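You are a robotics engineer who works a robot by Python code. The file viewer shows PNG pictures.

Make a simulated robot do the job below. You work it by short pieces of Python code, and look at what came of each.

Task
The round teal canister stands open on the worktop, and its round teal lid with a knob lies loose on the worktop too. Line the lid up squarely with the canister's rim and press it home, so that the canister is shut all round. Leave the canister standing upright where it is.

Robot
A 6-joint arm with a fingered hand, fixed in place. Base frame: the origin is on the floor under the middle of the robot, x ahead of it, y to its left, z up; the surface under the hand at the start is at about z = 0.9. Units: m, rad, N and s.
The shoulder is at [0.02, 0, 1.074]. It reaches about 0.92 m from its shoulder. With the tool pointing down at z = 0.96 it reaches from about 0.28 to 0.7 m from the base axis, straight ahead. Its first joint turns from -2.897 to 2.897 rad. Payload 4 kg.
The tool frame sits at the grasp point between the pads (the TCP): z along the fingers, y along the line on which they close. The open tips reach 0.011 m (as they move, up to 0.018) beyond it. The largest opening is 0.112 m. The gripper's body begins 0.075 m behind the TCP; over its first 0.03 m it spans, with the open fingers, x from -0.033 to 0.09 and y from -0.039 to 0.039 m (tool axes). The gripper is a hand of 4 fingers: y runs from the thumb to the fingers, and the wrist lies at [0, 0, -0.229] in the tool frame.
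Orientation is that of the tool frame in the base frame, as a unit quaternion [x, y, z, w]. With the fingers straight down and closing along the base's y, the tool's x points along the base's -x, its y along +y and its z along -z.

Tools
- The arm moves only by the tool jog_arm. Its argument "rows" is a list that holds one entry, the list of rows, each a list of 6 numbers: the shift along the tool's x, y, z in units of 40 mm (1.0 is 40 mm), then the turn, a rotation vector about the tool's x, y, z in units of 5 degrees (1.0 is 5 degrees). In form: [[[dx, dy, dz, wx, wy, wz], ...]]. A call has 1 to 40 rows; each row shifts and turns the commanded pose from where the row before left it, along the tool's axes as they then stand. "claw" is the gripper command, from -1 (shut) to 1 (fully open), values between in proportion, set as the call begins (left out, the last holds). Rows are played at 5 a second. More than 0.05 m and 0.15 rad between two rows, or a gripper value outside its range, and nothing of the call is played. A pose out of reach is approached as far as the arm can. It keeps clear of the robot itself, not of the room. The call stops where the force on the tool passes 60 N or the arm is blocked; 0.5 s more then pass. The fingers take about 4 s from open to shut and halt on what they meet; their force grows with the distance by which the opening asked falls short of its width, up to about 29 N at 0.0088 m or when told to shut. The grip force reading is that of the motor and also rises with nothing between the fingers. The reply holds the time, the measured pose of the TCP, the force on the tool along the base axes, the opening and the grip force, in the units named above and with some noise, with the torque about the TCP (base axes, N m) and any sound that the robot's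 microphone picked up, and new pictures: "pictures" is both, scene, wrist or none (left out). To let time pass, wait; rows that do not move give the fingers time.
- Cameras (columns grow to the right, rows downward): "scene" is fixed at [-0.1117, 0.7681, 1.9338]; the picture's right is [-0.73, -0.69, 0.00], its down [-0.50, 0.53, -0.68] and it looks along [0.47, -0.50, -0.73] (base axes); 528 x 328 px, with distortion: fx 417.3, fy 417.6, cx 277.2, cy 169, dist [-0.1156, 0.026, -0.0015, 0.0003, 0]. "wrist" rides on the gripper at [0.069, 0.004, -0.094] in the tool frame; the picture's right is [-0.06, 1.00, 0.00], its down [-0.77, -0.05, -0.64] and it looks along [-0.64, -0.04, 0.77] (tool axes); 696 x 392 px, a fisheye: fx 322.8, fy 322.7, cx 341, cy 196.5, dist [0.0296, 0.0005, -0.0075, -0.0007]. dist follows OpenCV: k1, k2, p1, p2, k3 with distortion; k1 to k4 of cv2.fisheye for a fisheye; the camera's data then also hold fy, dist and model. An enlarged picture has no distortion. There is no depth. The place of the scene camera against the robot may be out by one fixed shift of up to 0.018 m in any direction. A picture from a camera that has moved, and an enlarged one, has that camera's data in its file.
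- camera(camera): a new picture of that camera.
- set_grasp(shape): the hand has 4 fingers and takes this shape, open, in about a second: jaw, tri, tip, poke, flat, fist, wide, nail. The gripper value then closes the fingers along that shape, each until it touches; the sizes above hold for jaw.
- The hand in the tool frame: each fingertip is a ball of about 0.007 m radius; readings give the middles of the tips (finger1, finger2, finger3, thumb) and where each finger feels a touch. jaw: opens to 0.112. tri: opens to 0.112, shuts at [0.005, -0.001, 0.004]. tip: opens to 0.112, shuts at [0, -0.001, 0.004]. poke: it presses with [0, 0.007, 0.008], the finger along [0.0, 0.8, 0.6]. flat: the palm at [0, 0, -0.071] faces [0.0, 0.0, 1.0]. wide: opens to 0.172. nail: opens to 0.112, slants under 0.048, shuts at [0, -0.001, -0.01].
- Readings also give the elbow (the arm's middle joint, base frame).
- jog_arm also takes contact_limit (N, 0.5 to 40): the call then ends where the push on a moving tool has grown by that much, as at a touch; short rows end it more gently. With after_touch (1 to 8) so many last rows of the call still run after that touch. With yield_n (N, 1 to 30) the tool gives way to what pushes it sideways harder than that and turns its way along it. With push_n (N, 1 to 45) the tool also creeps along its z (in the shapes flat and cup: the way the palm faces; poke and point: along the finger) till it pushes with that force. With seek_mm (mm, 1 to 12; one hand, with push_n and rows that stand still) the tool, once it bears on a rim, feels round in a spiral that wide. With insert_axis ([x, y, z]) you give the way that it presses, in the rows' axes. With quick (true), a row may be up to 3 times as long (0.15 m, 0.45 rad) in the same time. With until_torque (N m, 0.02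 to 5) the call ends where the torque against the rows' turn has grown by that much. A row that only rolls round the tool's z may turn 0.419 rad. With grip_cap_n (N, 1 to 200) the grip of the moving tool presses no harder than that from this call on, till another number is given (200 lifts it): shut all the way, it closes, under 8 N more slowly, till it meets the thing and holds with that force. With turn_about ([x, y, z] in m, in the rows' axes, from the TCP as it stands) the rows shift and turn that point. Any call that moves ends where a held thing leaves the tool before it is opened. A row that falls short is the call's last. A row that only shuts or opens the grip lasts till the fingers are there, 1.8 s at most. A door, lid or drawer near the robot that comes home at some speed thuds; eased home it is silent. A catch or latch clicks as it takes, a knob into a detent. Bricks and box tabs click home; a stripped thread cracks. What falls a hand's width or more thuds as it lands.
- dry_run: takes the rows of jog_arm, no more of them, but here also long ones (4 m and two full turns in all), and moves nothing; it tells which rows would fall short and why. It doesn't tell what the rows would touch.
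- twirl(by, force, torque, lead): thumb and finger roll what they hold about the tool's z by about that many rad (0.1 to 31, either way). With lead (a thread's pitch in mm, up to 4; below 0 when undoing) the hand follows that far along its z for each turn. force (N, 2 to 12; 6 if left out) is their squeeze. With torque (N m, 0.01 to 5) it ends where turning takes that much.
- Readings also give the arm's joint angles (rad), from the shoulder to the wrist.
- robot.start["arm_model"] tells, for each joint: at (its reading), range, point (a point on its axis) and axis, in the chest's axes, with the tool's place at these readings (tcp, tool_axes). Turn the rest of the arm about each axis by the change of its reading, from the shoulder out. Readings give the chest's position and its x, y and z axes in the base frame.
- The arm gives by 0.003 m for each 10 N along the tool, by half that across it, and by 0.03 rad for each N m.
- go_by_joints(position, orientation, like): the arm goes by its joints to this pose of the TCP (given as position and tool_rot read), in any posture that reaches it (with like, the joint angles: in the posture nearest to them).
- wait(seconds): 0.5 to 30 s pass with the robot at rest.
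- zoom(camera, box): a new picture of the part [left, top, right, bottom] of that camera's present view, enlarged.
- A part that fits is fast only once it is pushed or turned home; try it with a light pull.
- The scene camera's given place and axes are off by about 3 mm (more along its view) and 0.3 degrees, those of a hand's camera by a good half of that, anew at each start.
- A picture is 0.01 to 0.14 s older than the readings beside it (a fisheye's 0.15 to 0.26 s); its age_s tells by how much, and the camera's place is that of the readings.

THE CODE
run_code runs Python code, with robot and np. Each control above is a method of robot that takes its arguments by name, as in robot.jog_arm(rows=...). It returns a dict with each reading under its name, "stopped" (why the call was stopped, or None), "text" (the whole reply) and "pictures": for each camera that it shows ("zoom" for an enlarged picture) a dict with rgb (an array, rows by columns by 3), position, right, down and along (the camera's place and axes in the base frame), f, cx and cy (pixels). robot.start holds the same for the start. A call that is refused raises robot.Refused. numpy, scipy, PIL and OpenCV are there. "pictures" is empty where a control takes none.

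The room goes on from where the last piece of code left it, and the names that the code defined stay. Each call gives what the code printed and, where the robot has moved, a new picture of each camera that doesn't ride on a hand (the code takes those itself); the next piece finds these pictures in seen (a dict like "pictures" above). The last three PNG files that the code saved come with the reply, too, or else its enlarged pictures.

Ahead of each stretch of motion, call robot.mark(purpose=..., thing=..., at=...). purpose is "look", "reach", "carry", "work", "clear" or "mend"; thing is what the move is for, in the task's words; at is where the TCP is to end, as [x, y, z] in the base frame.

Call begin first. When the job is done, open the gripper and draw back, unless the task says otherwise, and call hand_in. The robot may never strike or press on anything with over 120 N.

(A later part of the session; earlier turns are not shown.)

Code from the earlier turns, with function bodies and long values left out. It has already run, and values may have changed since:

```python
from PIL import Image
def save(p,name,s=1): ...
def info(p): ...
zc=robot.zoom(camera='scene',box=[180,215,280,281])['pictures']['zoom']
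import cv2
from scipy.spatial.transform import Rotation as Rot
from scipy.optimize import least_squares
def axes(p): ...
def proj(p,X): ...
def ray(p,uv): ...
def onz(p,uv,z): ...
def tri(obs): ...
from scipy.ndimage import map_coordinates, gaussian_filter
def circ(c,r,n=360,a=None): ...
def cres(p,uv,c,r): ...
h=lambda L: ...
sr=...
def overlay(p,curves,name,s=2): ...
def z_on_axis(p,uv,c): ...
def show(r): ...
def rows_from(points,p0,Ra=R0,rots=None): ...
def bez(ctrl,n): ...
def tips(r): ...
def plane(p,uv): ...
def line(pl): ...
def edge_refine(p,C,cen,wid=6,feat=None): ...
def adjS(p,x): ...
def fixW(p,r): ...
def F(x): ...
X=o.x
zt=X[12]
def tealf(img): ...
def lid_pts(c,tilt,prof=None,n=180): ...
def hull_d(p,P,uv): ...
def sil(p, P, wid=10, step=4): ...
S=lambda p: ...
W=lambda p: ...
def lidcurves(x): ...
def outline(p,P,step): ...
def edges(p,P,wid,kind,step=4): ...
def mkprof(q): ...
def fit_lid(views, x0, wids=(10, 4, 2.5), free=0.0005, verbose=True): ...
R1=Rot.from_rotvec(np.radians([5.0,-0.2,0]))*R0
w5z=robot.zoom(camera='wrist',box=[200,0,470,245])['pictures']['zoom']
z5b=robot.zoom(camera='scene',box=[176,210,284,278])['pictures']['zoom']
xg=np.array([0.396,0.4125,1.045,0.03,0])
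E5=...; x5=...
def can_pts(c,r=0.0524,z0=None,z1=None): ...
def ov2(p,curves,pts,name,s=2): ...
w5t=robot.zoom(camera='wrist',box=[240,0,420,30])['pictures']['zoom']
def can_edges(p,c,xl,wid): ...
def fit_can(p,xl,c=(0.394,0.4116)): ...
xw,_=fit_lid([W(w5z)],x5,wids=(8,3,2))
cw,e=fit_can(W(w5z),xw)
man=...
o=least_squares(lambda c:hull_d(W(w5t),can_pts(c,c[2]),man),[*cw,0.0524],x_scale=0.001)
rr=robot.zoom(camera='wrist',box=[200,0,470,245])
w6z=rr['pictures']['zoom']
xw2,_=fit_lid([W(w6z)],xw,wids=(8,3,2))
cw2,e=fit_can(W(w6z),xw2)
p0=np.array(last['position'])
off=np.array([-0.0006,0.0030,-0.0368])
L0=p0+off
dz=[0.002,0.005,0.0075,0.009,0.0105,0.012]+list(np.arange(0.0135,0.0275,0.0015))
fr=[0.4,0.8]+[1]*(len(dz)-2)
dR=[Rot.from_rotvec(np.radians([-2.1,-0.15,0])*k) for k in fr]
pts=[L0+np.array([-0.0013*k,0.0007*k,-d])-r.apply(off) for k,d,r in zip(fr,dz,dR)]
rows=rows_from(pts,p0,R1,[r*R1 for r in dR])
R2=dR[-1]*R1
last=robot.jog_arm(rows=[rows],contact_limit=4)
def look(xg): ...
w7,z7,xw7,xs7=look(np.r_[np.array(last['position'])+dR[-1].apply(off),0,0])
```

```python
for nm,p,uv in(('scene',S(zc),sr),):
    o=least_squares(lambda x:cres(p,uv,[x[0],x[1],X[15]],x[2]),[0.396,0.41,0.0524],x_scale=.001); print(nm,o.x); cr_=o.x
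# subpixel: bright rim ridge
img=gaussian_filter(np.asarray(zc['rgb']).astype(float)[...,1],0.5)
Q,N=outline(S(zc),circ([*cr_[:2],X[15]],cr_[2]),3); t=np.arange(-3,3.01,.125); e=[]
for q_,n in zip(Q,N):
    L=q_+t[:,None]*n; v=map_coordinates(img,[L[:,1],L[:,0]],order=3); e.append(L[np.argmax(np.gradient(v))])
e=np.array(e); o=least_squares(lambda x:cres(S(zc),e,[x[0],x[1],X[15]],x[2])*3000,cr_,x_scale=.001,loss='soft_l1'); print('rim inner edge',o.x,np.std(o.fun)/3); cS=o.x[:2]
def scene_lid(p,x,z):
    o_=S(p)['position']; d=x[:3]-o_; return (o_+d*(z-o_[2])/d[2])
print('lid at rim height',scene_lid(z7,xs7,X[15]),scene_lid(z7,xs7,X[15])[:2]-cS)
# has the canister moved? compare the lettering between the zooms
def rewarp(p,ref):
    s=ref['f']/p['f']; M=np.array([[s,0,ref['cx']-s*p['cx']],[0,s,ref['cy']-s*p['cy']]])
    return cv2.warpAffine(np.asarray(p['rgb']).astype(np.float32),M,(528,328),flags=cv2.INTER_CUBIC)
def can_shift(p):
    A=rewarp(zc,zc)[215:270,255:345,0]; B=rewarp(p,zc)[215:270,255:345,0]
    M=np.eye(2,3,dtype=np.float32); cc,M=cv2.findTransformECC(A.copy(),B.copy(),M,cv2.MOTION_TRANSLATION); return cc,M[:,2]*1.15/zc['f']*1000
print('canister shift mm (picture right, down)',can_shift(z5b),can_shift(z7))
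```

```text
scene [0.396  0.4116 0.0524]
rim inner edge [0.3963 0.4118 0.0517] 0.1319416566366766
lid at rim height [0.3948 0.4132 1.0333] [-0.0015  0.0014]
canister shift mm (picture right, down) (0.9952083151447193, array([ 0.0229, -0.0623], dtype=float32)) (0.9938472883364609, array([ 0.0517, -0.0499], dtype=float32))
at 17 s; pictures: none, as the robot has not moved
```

```python
robot.mark(purpose='work',thing='press the lid home on the canister',at=[0.3946,0.4093,1.058])
pts=[[0.0011,-0.0012,0],[0.0011,-0.0012,-0.0003]]+[[0.0011,-0.0012,-d] for d in np.arange(0.0015,0.0196,0.0015)]
last=robot.jog_arm(rows=[rows_from(pts,[0,0,0],R2)],contact_limit=8); print(last['text']); r8=last
off2=np.array([0,0.002,-0.038])
w8,z8,xw8,xs8=look(np.r_[np.array(last['position'])+off2,0,0]); print(can_shift(z8))
```

```text
clock: 20.1
position: [0.3955, 0.4092, 1.0605]
tool_rot: [-0.001, 1.0, 0.026, 0.002]
force: [0.2, 0.2, -0.1]
torque: [-0.07, 0.02, 0.02]
grip_width: 0.0034
grip_force: 20.7
shape: jaw
fingertips: [[0.0189, -0.0083, 0.0009], [-0.0003, 0.0135, 0.0057], [-0.0188, -0.0098, -0.001], [0.0004, -0.0138, 0.0032]]
touch: [-, [0.0004, 0.0119, 0.004], -, [-0.0002, -0.0118, 0.0046]]
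joint angles: [-0.805, 0.613, 0.0, 1.356, -0.077, 1.133, -0.698]
elbow: [0.1978, 0.1807, 1.3671]
joints allow a turn about the tool's z of: [3.665, -2.269]
chest position: [0.0006, 0.0003, 1.0734]
chest axes: [[1.0, 0.0, 0.0], [0.0, 1.0, 0.0], [0.0, 0.0, 1.0]]
heard: snap
stopped in row 15: the force on the tool changed by as much as was asked; the commanded pose now lies on the row's line, as far along as the tool got
lid [0.3944 0.4109 1.0229] tilt [0.9027 0.1263] off [] rms px 0.35228362985256517 [(158, 8)]
can [0.3939 0.4108] 0.8126894150997606 102  lid-can [0.0005 0.0001]
lid [0.3951 0.4125 1.0212] tilt [0.8991 0.1311] off [-0.0007 -0.0016  0.0017] rms px 0.38560257423785327 [(48, 4), (159, 8)]
(0.9847715640600647, array([ 0.2384, -0.2458], dtype=float32))
at 20 s; pictures: scene, w.png, z.png
```

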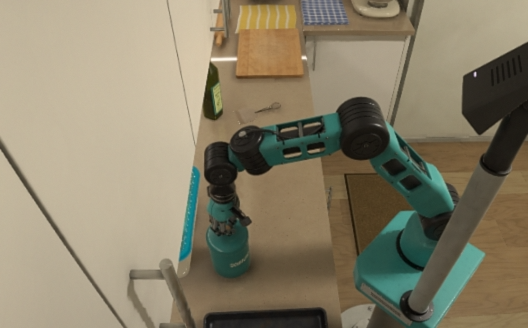

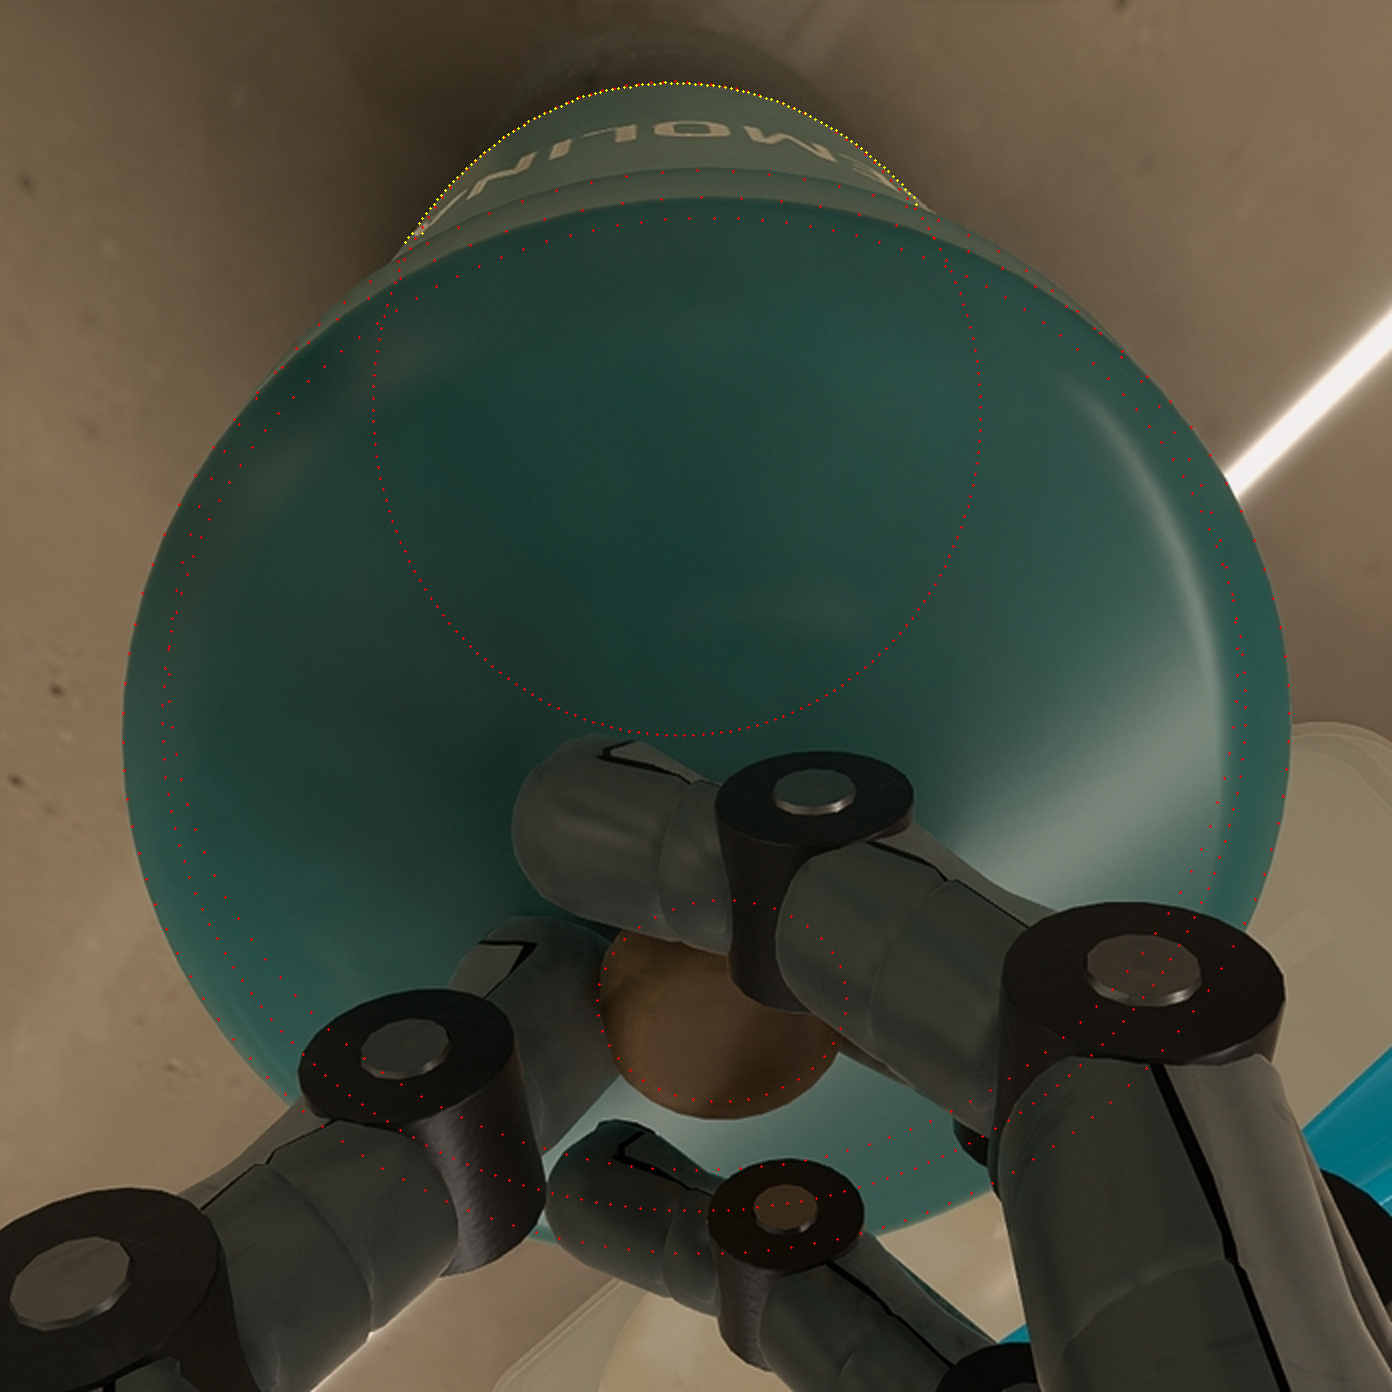

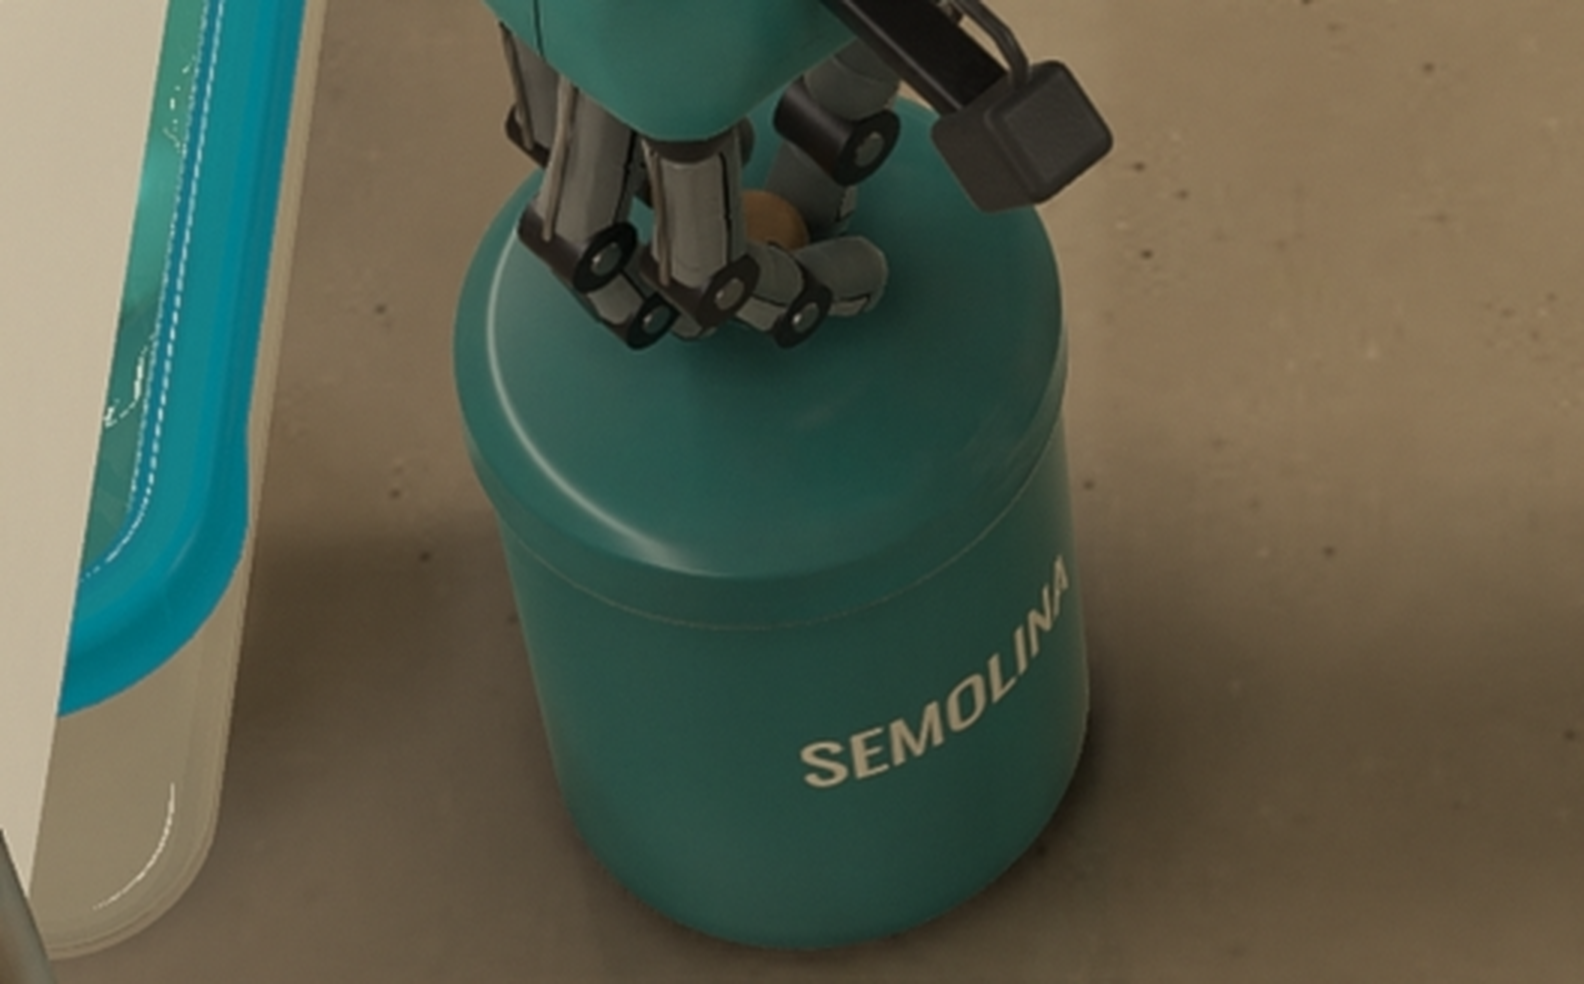

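```python
pts=[[0,0,-d] for d in np.arange(0.002,0.0161,0.002)]
last=robot.jog_arm(rows=[rows_from(pts,[0,0,0],R2)],contact_limit=24); print(last['text']); r9=last
w9,z9,xw9,xs9=look(np.r_[np.array(last['position'])+off2,0,0]); print(can_shift(z9))
```

```text
clock: 22.0
position: [0.3955, 0.4088, 1.0607]
tool_rot: [-0.001, 1.0, 0.028, 0.005]
force: [0.4, -0.3, 3.0]
torque: [0.04, 0.0, 0.02]
grip_width: 0.0044
grip_force: 19.5
shape: jaw
fingertips: [[0.0189, -0.0083, 0.0009], [-0.0003, 0.0154, 0.0064], [-0.0188, -0.0098, -0.001], [-0.0003, -0.012, 0.0021]]
touch: [-, [0.0011, 0.0142, 0.0067], -, [-0.0001, -0.0092, 0.0023]]
joint angles: [-0.803, 0.607, 0.0, 1.365, -0.077, 1.122, -0.698]
elbow: [0.1966, 0.1805, 1.3694]
joints allow a turn about the tool's z of: [3.665, -2.269]
chest position: [0.0006, 0.0002, 1.0734]
chest axes: [[1.0, 0.0, 0.0], [0.0, 1.0, 0.0001], [0.0, -0.0001, 1.0]]
heard: pop
stopped in row 7: the force on the tool changed by as much as was asked; the commanded pose now lies on the row's line, as far along as the tool got
lid [0.396  0.4099 1.0225] tilt [-0.78   -0.1143] off [] rms px 0.32512938212255826 [(159, 8)]
can [0.3955 0.4098] 0.7245277449247174 108  lid-can [0.0005 0.0001]
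lid [0.3957 0.4125 1.0209] tilt [-0.7868 -0.1217] off [ 0.0003 -0.0026  0.0015] rms px 0.37524509121182925 [(50, 2), (158, 8)]
(0.9957095128397909, array([-0.0207, -0.0227], dtype=float32))
at 22 s; pictures: scene, w.png, z.png
```

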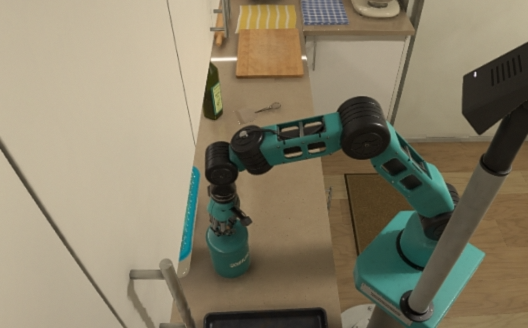

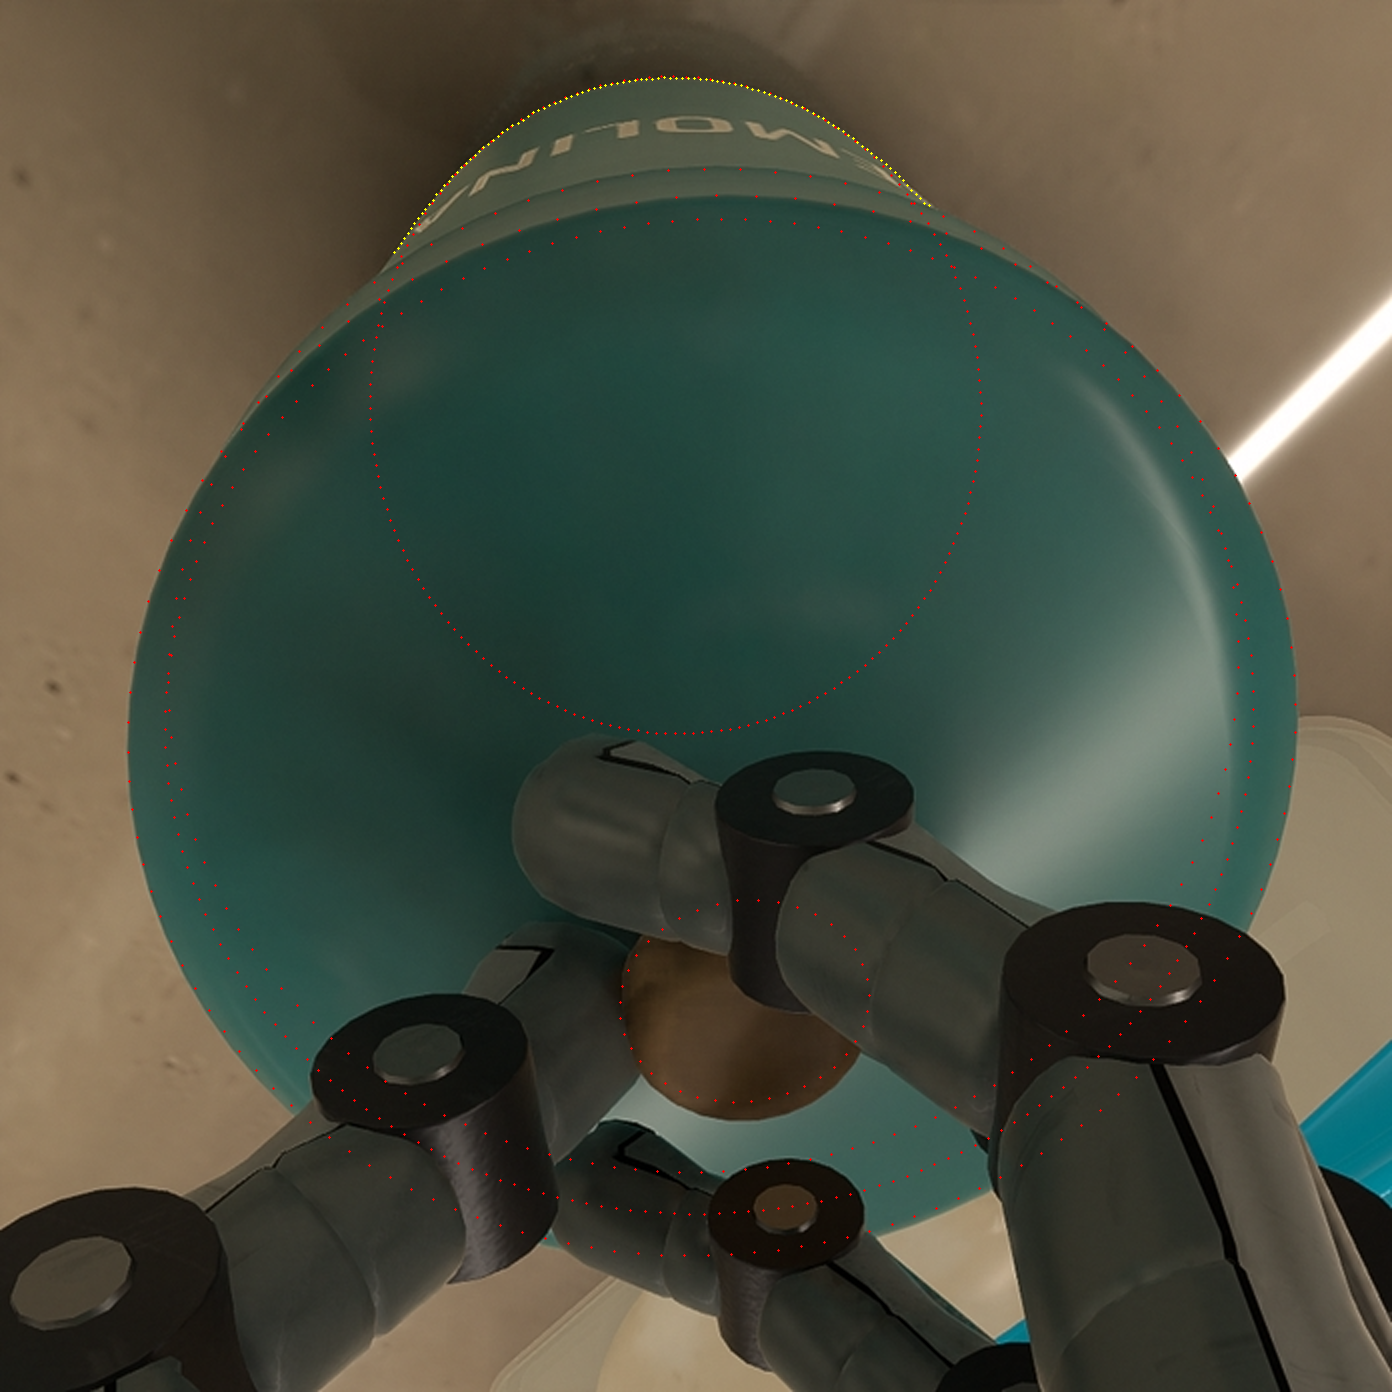

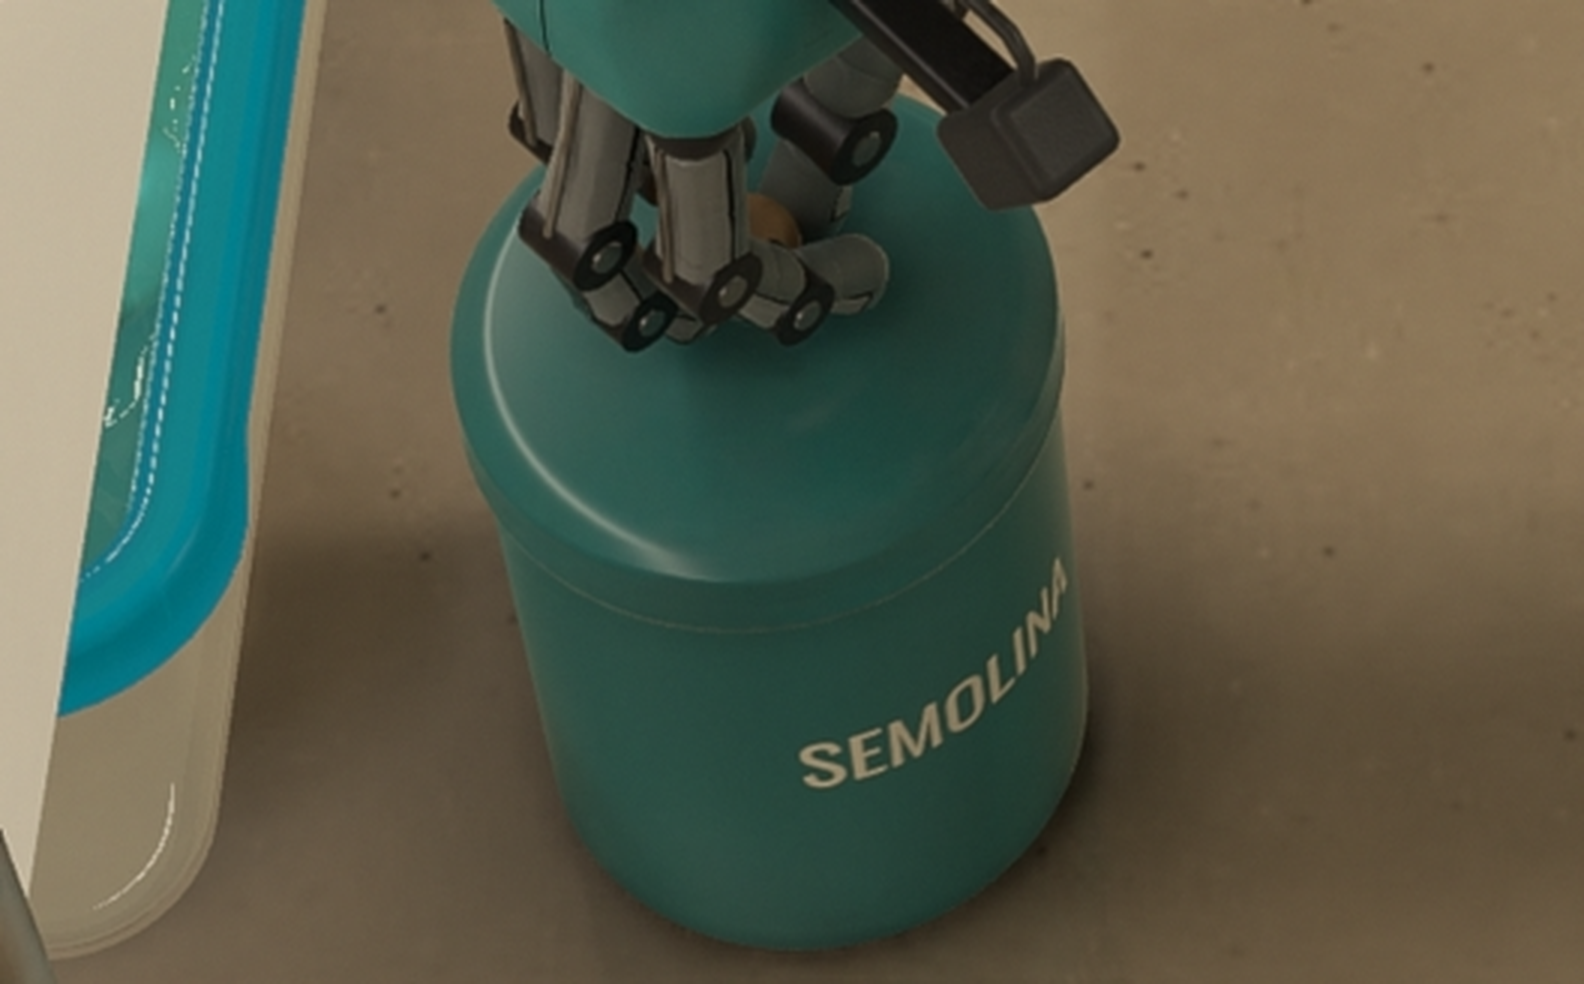

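```python
robot.mark(purpose='work',thing='check the lid with a light pull',at=[0.3955,0.409,1.065])
pts=[[0,0,d] for d in (0.001,0.002,0.003,0.004,0.005,0.005,0.005,0.005)]
last=robot.jog_arm(rows=[rows_from(pts,[0,0,0],R2)],contact_limit=7); print(last['text']); r10=last
w10,z10,xw10,xs10=look(np.r_[np.array(last['position'])+off2,0,0]); print(can_shift(z10))
```

```text
clock: 23.7
position: [0.3954, 0.4088, 1.0646]
tool_rot: [-0.001, 1.0, 0.027, 0.005]
force: [-0.4, 0.4, -0.1]
mean force: [0.18, 0.13, -0.48]
torque: [-0.01, 0.03, 0.02]
grip_width: 0.0037
grip_force: 19.7
shape: jaw
fingertips: [[0.0189, -0.0083, 0.0009], [-0.0003, 0.0154, 0.0064], [-0.0188, -0.0098, -0.001], [-0.0003, -0.012, 0.0021]]
touch: [-, [0.0001, 0.0142, 0.0074], -, [0.0001, -0.008, 0.0021]]
joint angles: [-0.805, 0.604, 0.0, 1.358, -0.075, 1.134, -0.698]
elbow: [0.1945, 0.1807, 1.3749]
joints allow a turn about the tool's z of: [3.665, -2.269]
chest position: [0.0006, 0.0003, 1.0734]
chest axes: [[1.0, 0.0, 0.0], [0.0, 1.0, 0.0], [0.0, 0.0, 1.0]]
lid [0.3953 0.4123 1.0256] tilt [-2.0334 -0.3652] off [] rms px 0.35033796125198435 [(161, 7)]
can [0.395  0.4127] 0.7386450508252881 104  lid-can [ 0.0002 -0.0004]
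lid [0.3952 0.4125 1.0249] tilt [-2.0289 -0.352 ] off [ 0.0001 -0.0002  0.0006] rms px 0.3366620537180595 [(49, 1), (161, 7)]
(0.9949604076648754, array([-0.0714,  0.1372], dtype=float32))
at 24 s; pictures: scene, w.png, z.png
```

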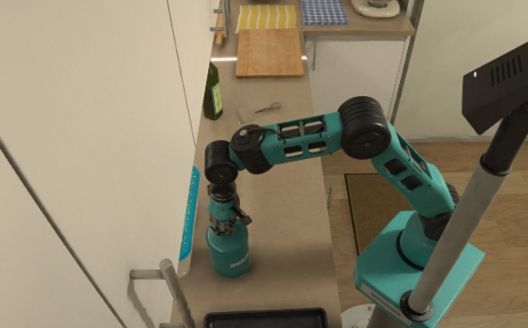

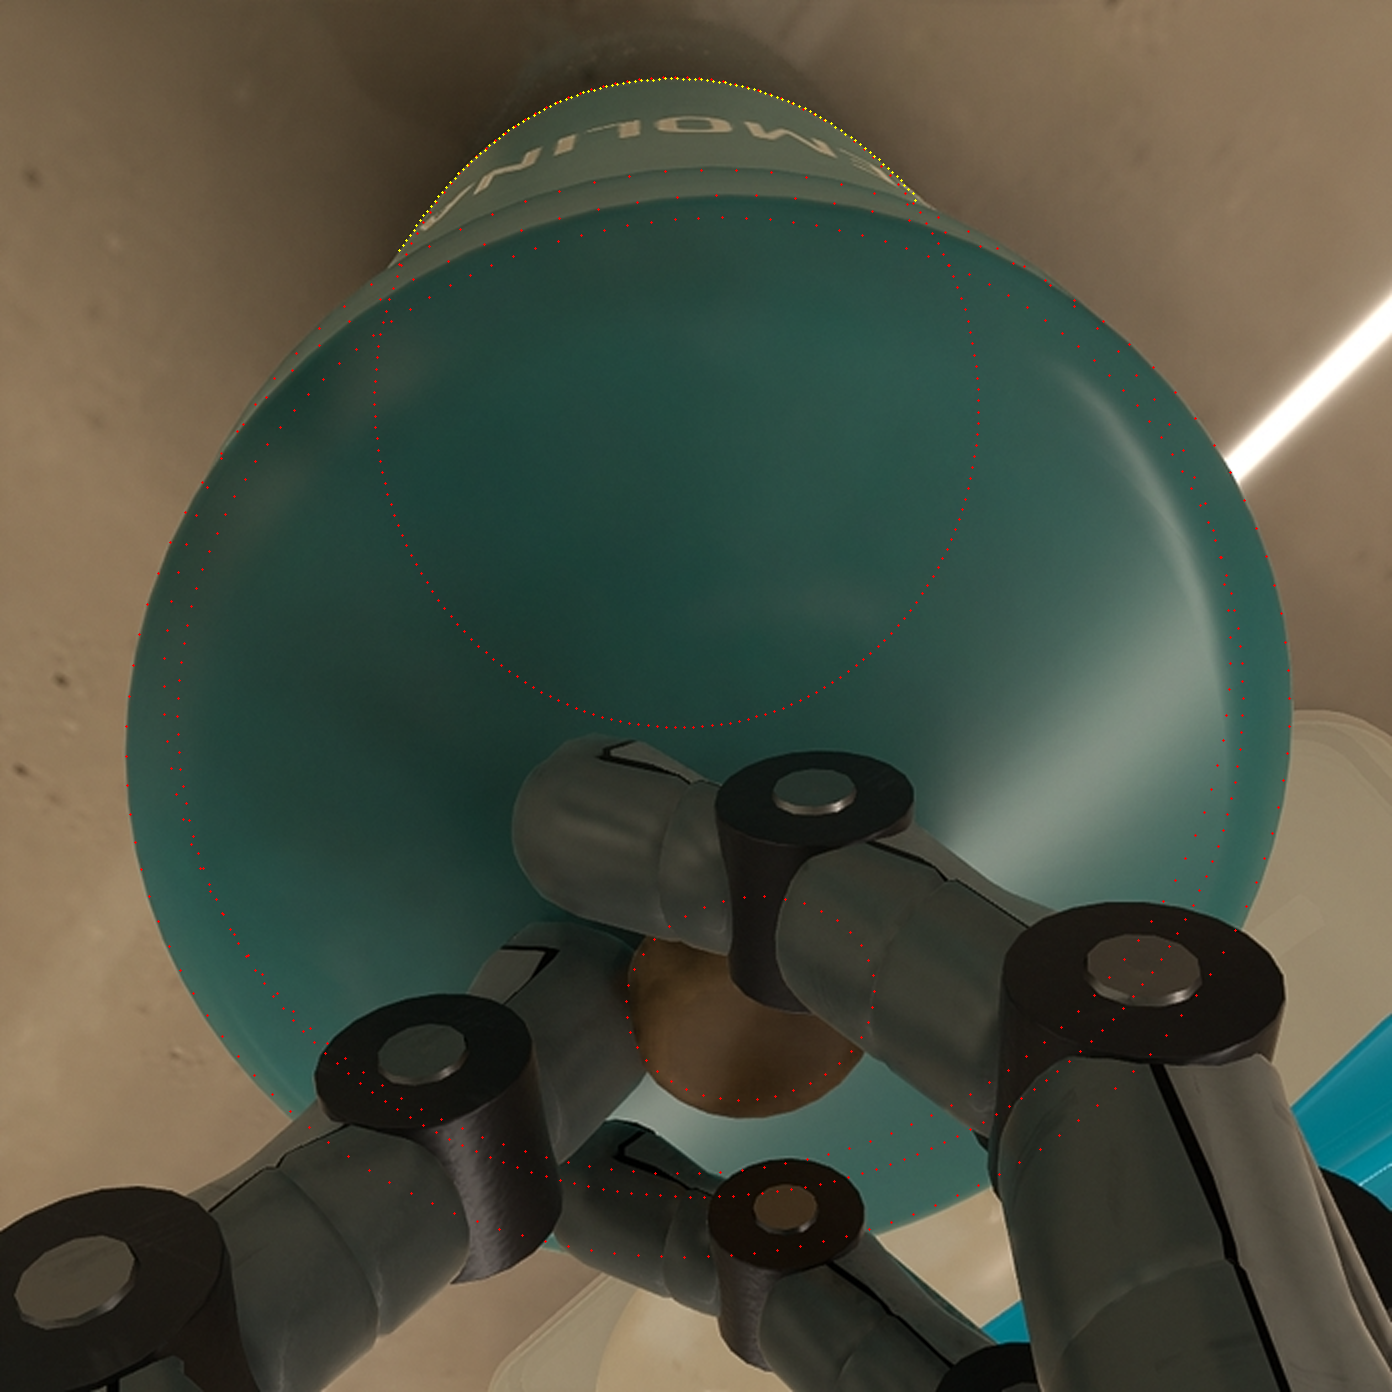

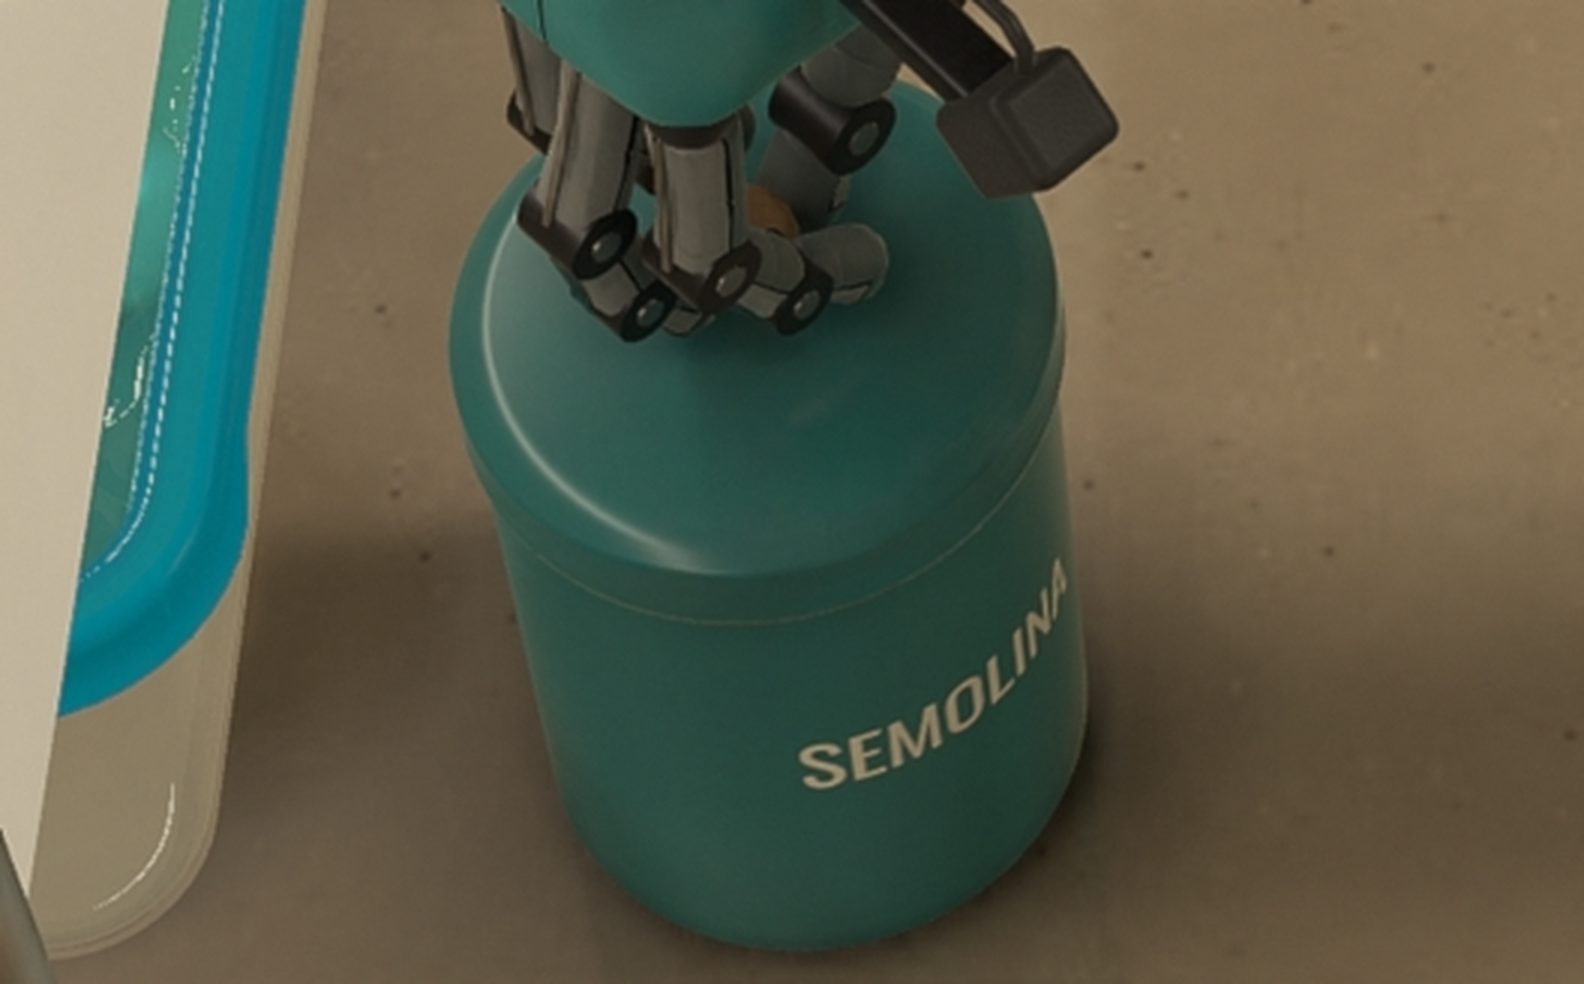

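```python
robot.mark(purpose='mend',thing='lift the loose lid clear of the canister rim',at=[0.3955,0.4078,1.082])
def lid_move(Rc,steps,rot_deg,dxy,off=off2):
    # steps: (dz, fraction of the correction); turns about the middle of the lid's lower edge
    dR=[Rot.from_rotvec(np.radians([*rot_deg,0])*k) for d,k in steps]
    pts=[off+np.array([dxy[0]*k,dxy[1]*k,d])-r.apply(off) for (d,k),r in zip(steps,dR)]
    return rows_from(pts,[0,0,0],Rc,[r*Rc for r in dR]),dR[-1]*Rc
rows,R3=lid_move(R2,[(0.002,0.2),(0.006,0.5),(0.011,0.8),(0.0155,1),(0.018,1),(0.018,1)],(2.0,0.3),(0,0))
last=robot.jog_arm(rows=[rows]); print(last['text']); r11=last
w11,z11,xw11,xs11=look(np.r_[np.array(last['position'])+[0,0.004,-0.038],0,0]); print(can_shift(z11))
```

```text
clock: 25.1
position: [0.3956, 0.4082, 1.0819]
tool_rot: [-0.001, 0.999, 0.043, -0.001]
force: [0.4, 0.6, -0.7]
torque: [0.02, -0.02, -0.01]
grip_width: 0.004
grip_force: 19.9
shape: jaw
fingertips: [[0.0189, -0.0083, 0.0009], [-0.0003, 0.0154, 0.0064], [-0.0188, -0.0098, -0.001], [-0.0003, -0.012, 0.0021]]
touch: [-, [0.0, 0.0142, 0.0076], -, [-0.0003, -0.0077, 0.0024]]
joint angles: [-0.778, 0.581, 0.0, 1.34, -0.154, 1.154, -0.651]
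elbow: [0.1938, 0.1746, 1.378]
joints allow a turn about the tool's z of: [3.665, -2.269]
chest position: [0.0006, 0.0003, 1.0734]
chest axes: [[1.0, 0.0, 0.0], [0.0, 1.0, 0.0], [0.0, 0.0, 1.0]]
lid [0.3955 0.4115 1.0445] tilt [-0.2272  0.2808] off [] rms px 0.3804633297231108 [(170, 6)]
can [0.3943 0.4112] 0.6557268071772785 108  lid-can [0.0013 0.0003]
lid [0.3955 0.4128 1.0434] tilt [-0.2417  0.2756] off [ 0.     -0.0013  0.0011] rms px 0.3918262858199978 [(57, 0), (169, 6)]
(0.9955515766397922, array([-0.0713,  0.1477], dtype=float32))
at 25 s; pictures: scene, w.png, z.png
```

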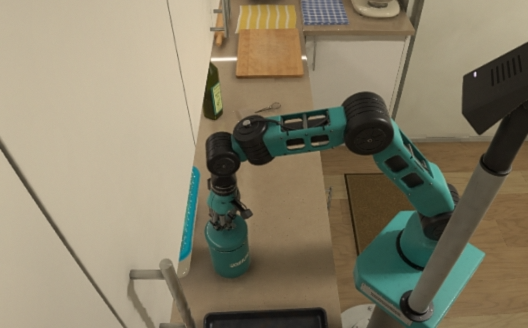

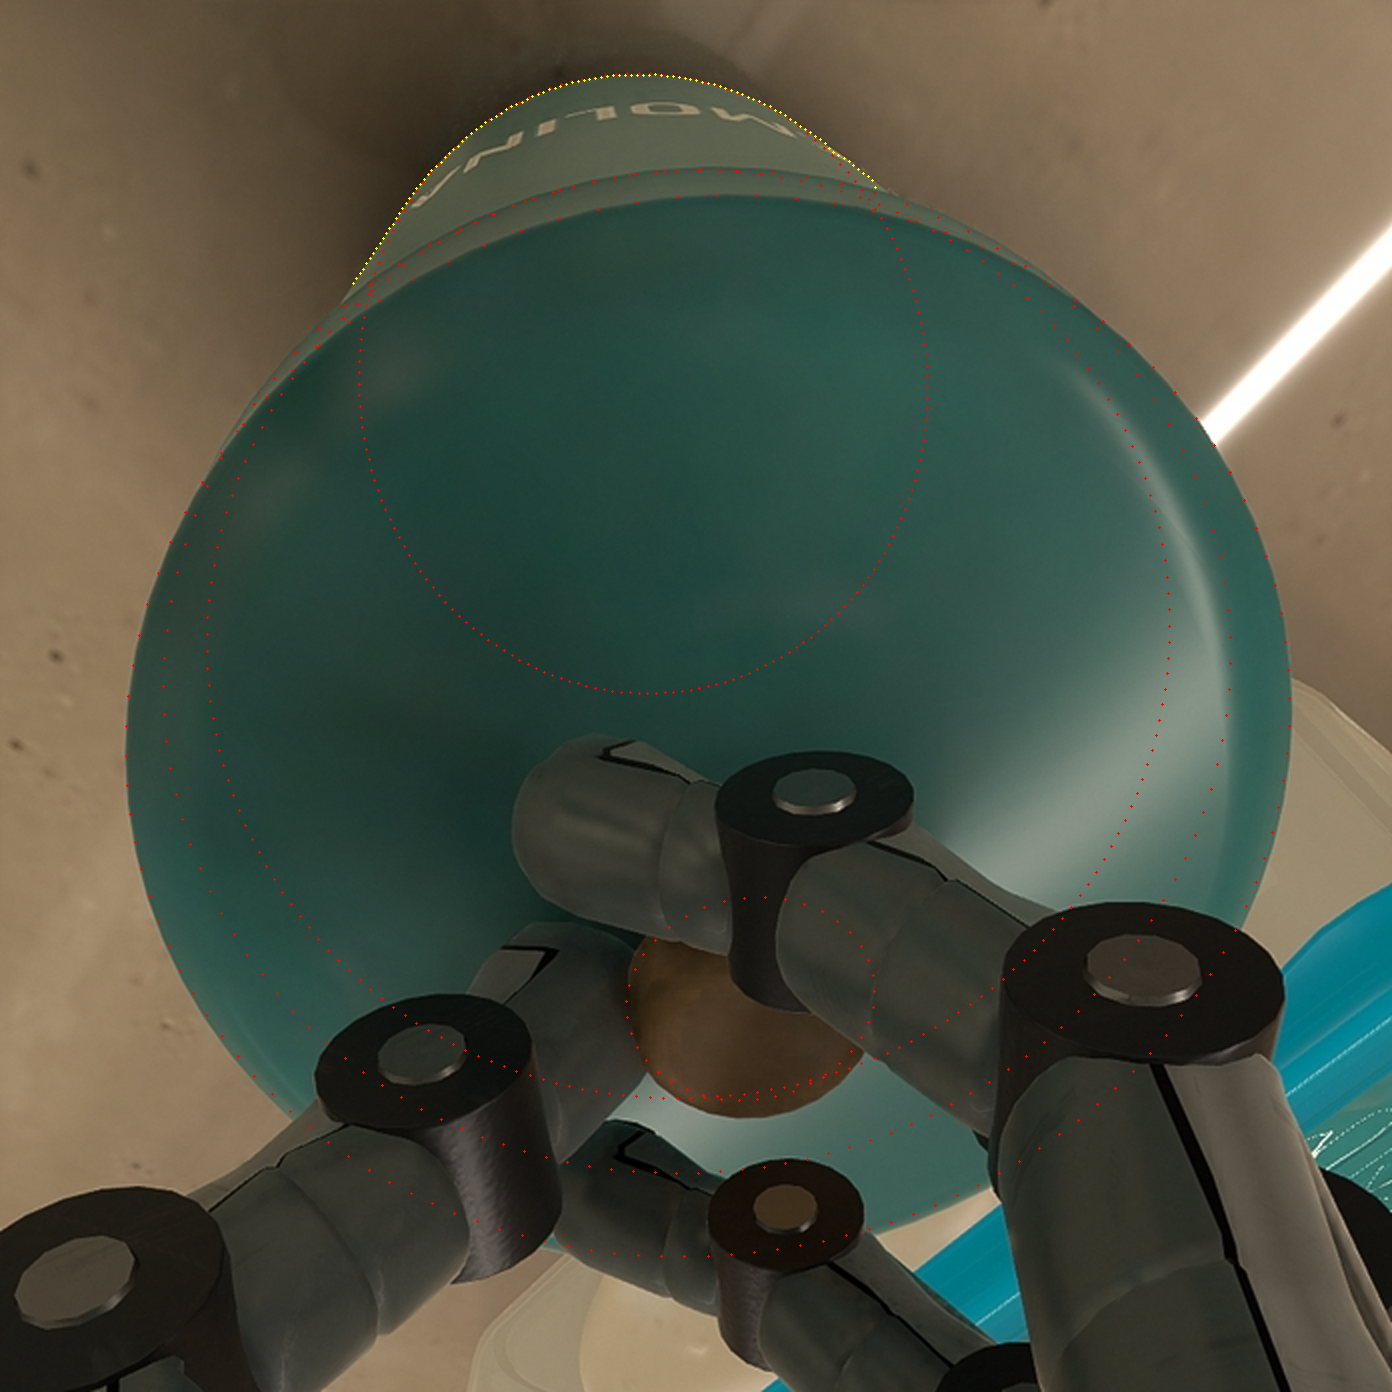

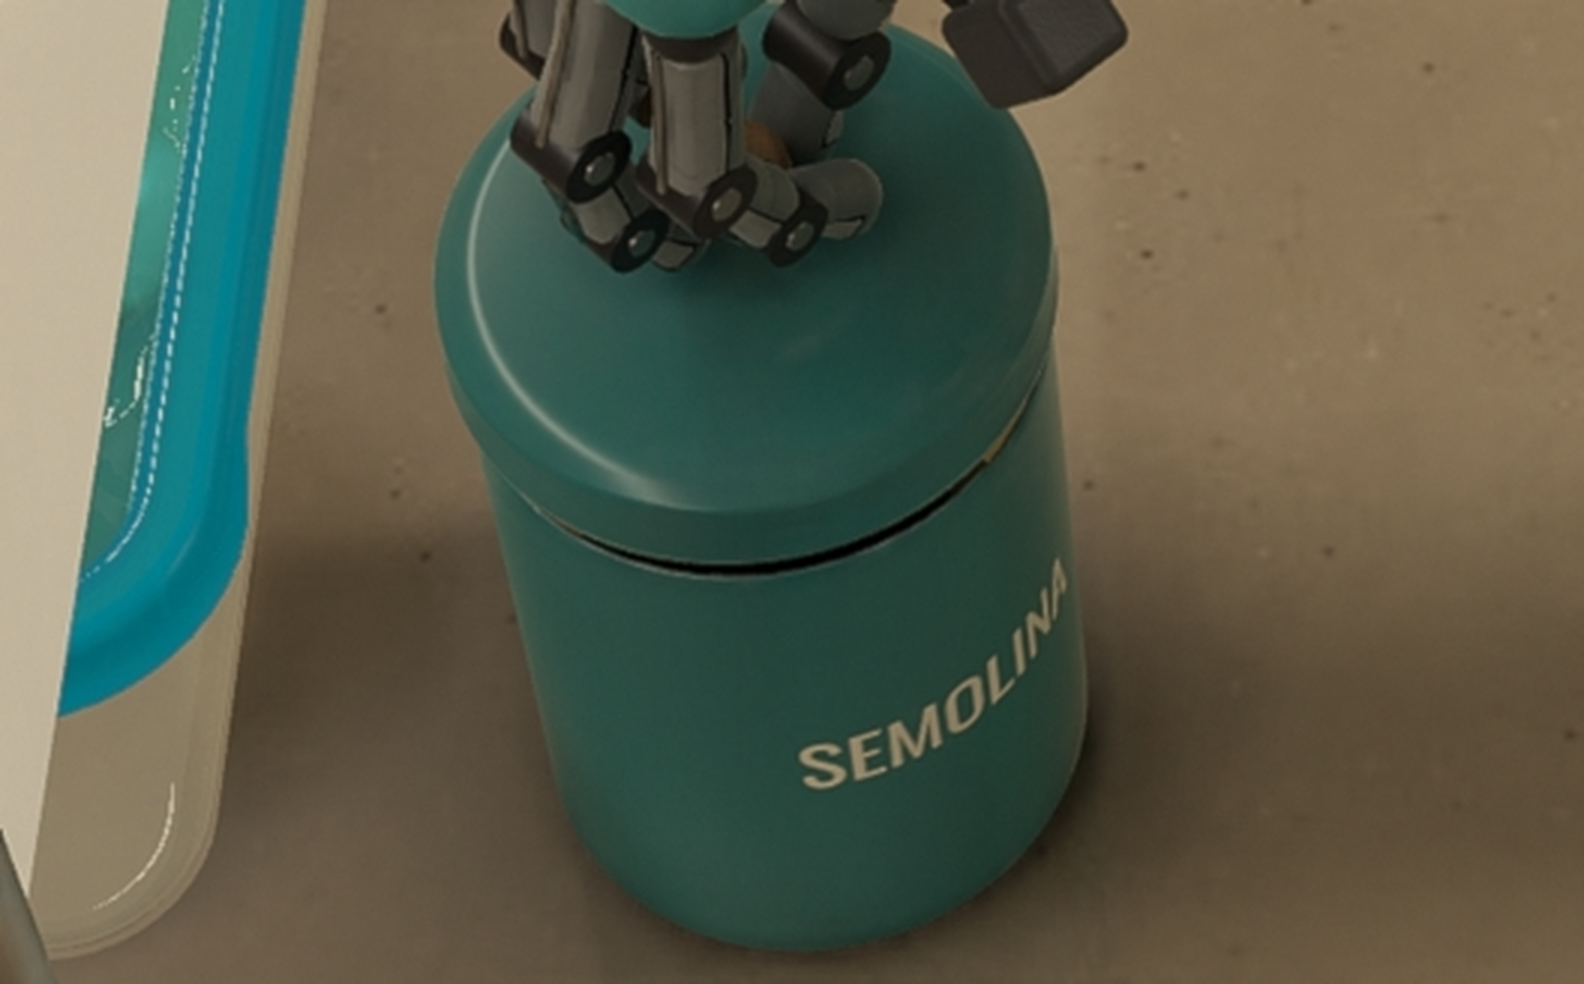

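```python
robot.mark(purpose='work',thing='press the lid home on the canister',at=[0.3955,0.408,1.059])
steps=[(-0.002,0.5),(-0.005,1),(-0.0075,1)]+[(-d,1) for d in np.arange(0.009,0.0301,0.0015)]
rows,R4=lid_move(R3,steps,(0,0),(-0.0001,-0.0003))
last=robot.jog_arm(rows=[rows],contact_limit=8); print(last['text']); r12=last
w12,z12,xw12,xs12=look(np.r_[np.array(last['position'])+[0,0.004,-0.038],0,0]); print(can_shift(z12))
```

```text
clock: 29.0
position: [0.3948, 0.4078, 1.0591]
tool_rot: [-0.001, 0.999, 0.043, -0.001]
force: [-0.6, 0.8, -0.5]
torque: [-0.04, 0.0, 0.0]
grip_width: 0.0034
grip_force: 19.9
shape: jaw
fingertips: [[0.0189, -0.0083, 0.0009], [-0.0003, 0.0154, 0.0064], [-0.0188, -0.0098, -0.001], [-0.0003, -0.012, 0.0021]]
touch: [-, [0.0003, 0.0146, 0.0059], -, [0.0004, -0.0088, 0.0029]]
joint angles: [-0.782, 0.599, 0.0, 1.389, -0.134, 1.091, -0.668]
elbow: [0.1975, 0.1752, 1.3737]
joints allow a turn about the tool's z of: [3.665, -2.269]
chest position: [0.0006, 0.0003, 1.0734]
chest axes: [[1.0, 0.0, 0.0], [0.0, 1.0, 0.0], [0.0, 0.0, 1.0]]
stopped in row 17: the force on the tool changed by as much as was asked; the commanded pose now lies on the row's line, as far along as the tool got
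lid [0.395  0.4122 1.0214] tilt [0.2946 0.1133] off [] rms px 0.3515160152004943 [(165, 8)]
can [0.3945 0.4123] 0.7288478808552366 100  lid-can [ 0.0004 -0.0001]
lid [0.3951 0.4127 1.0205] tilt [0.2728 0.1137] off [-0.0001 -0.0004  0.0008] rms px 0.34680453227174834 [(55, 0), (165, 8)]
(0.9942884305796991, array([-0.0286,  0.1952], dtype=float32))
at 29 s; pictures: scene, w.png, z.png
```

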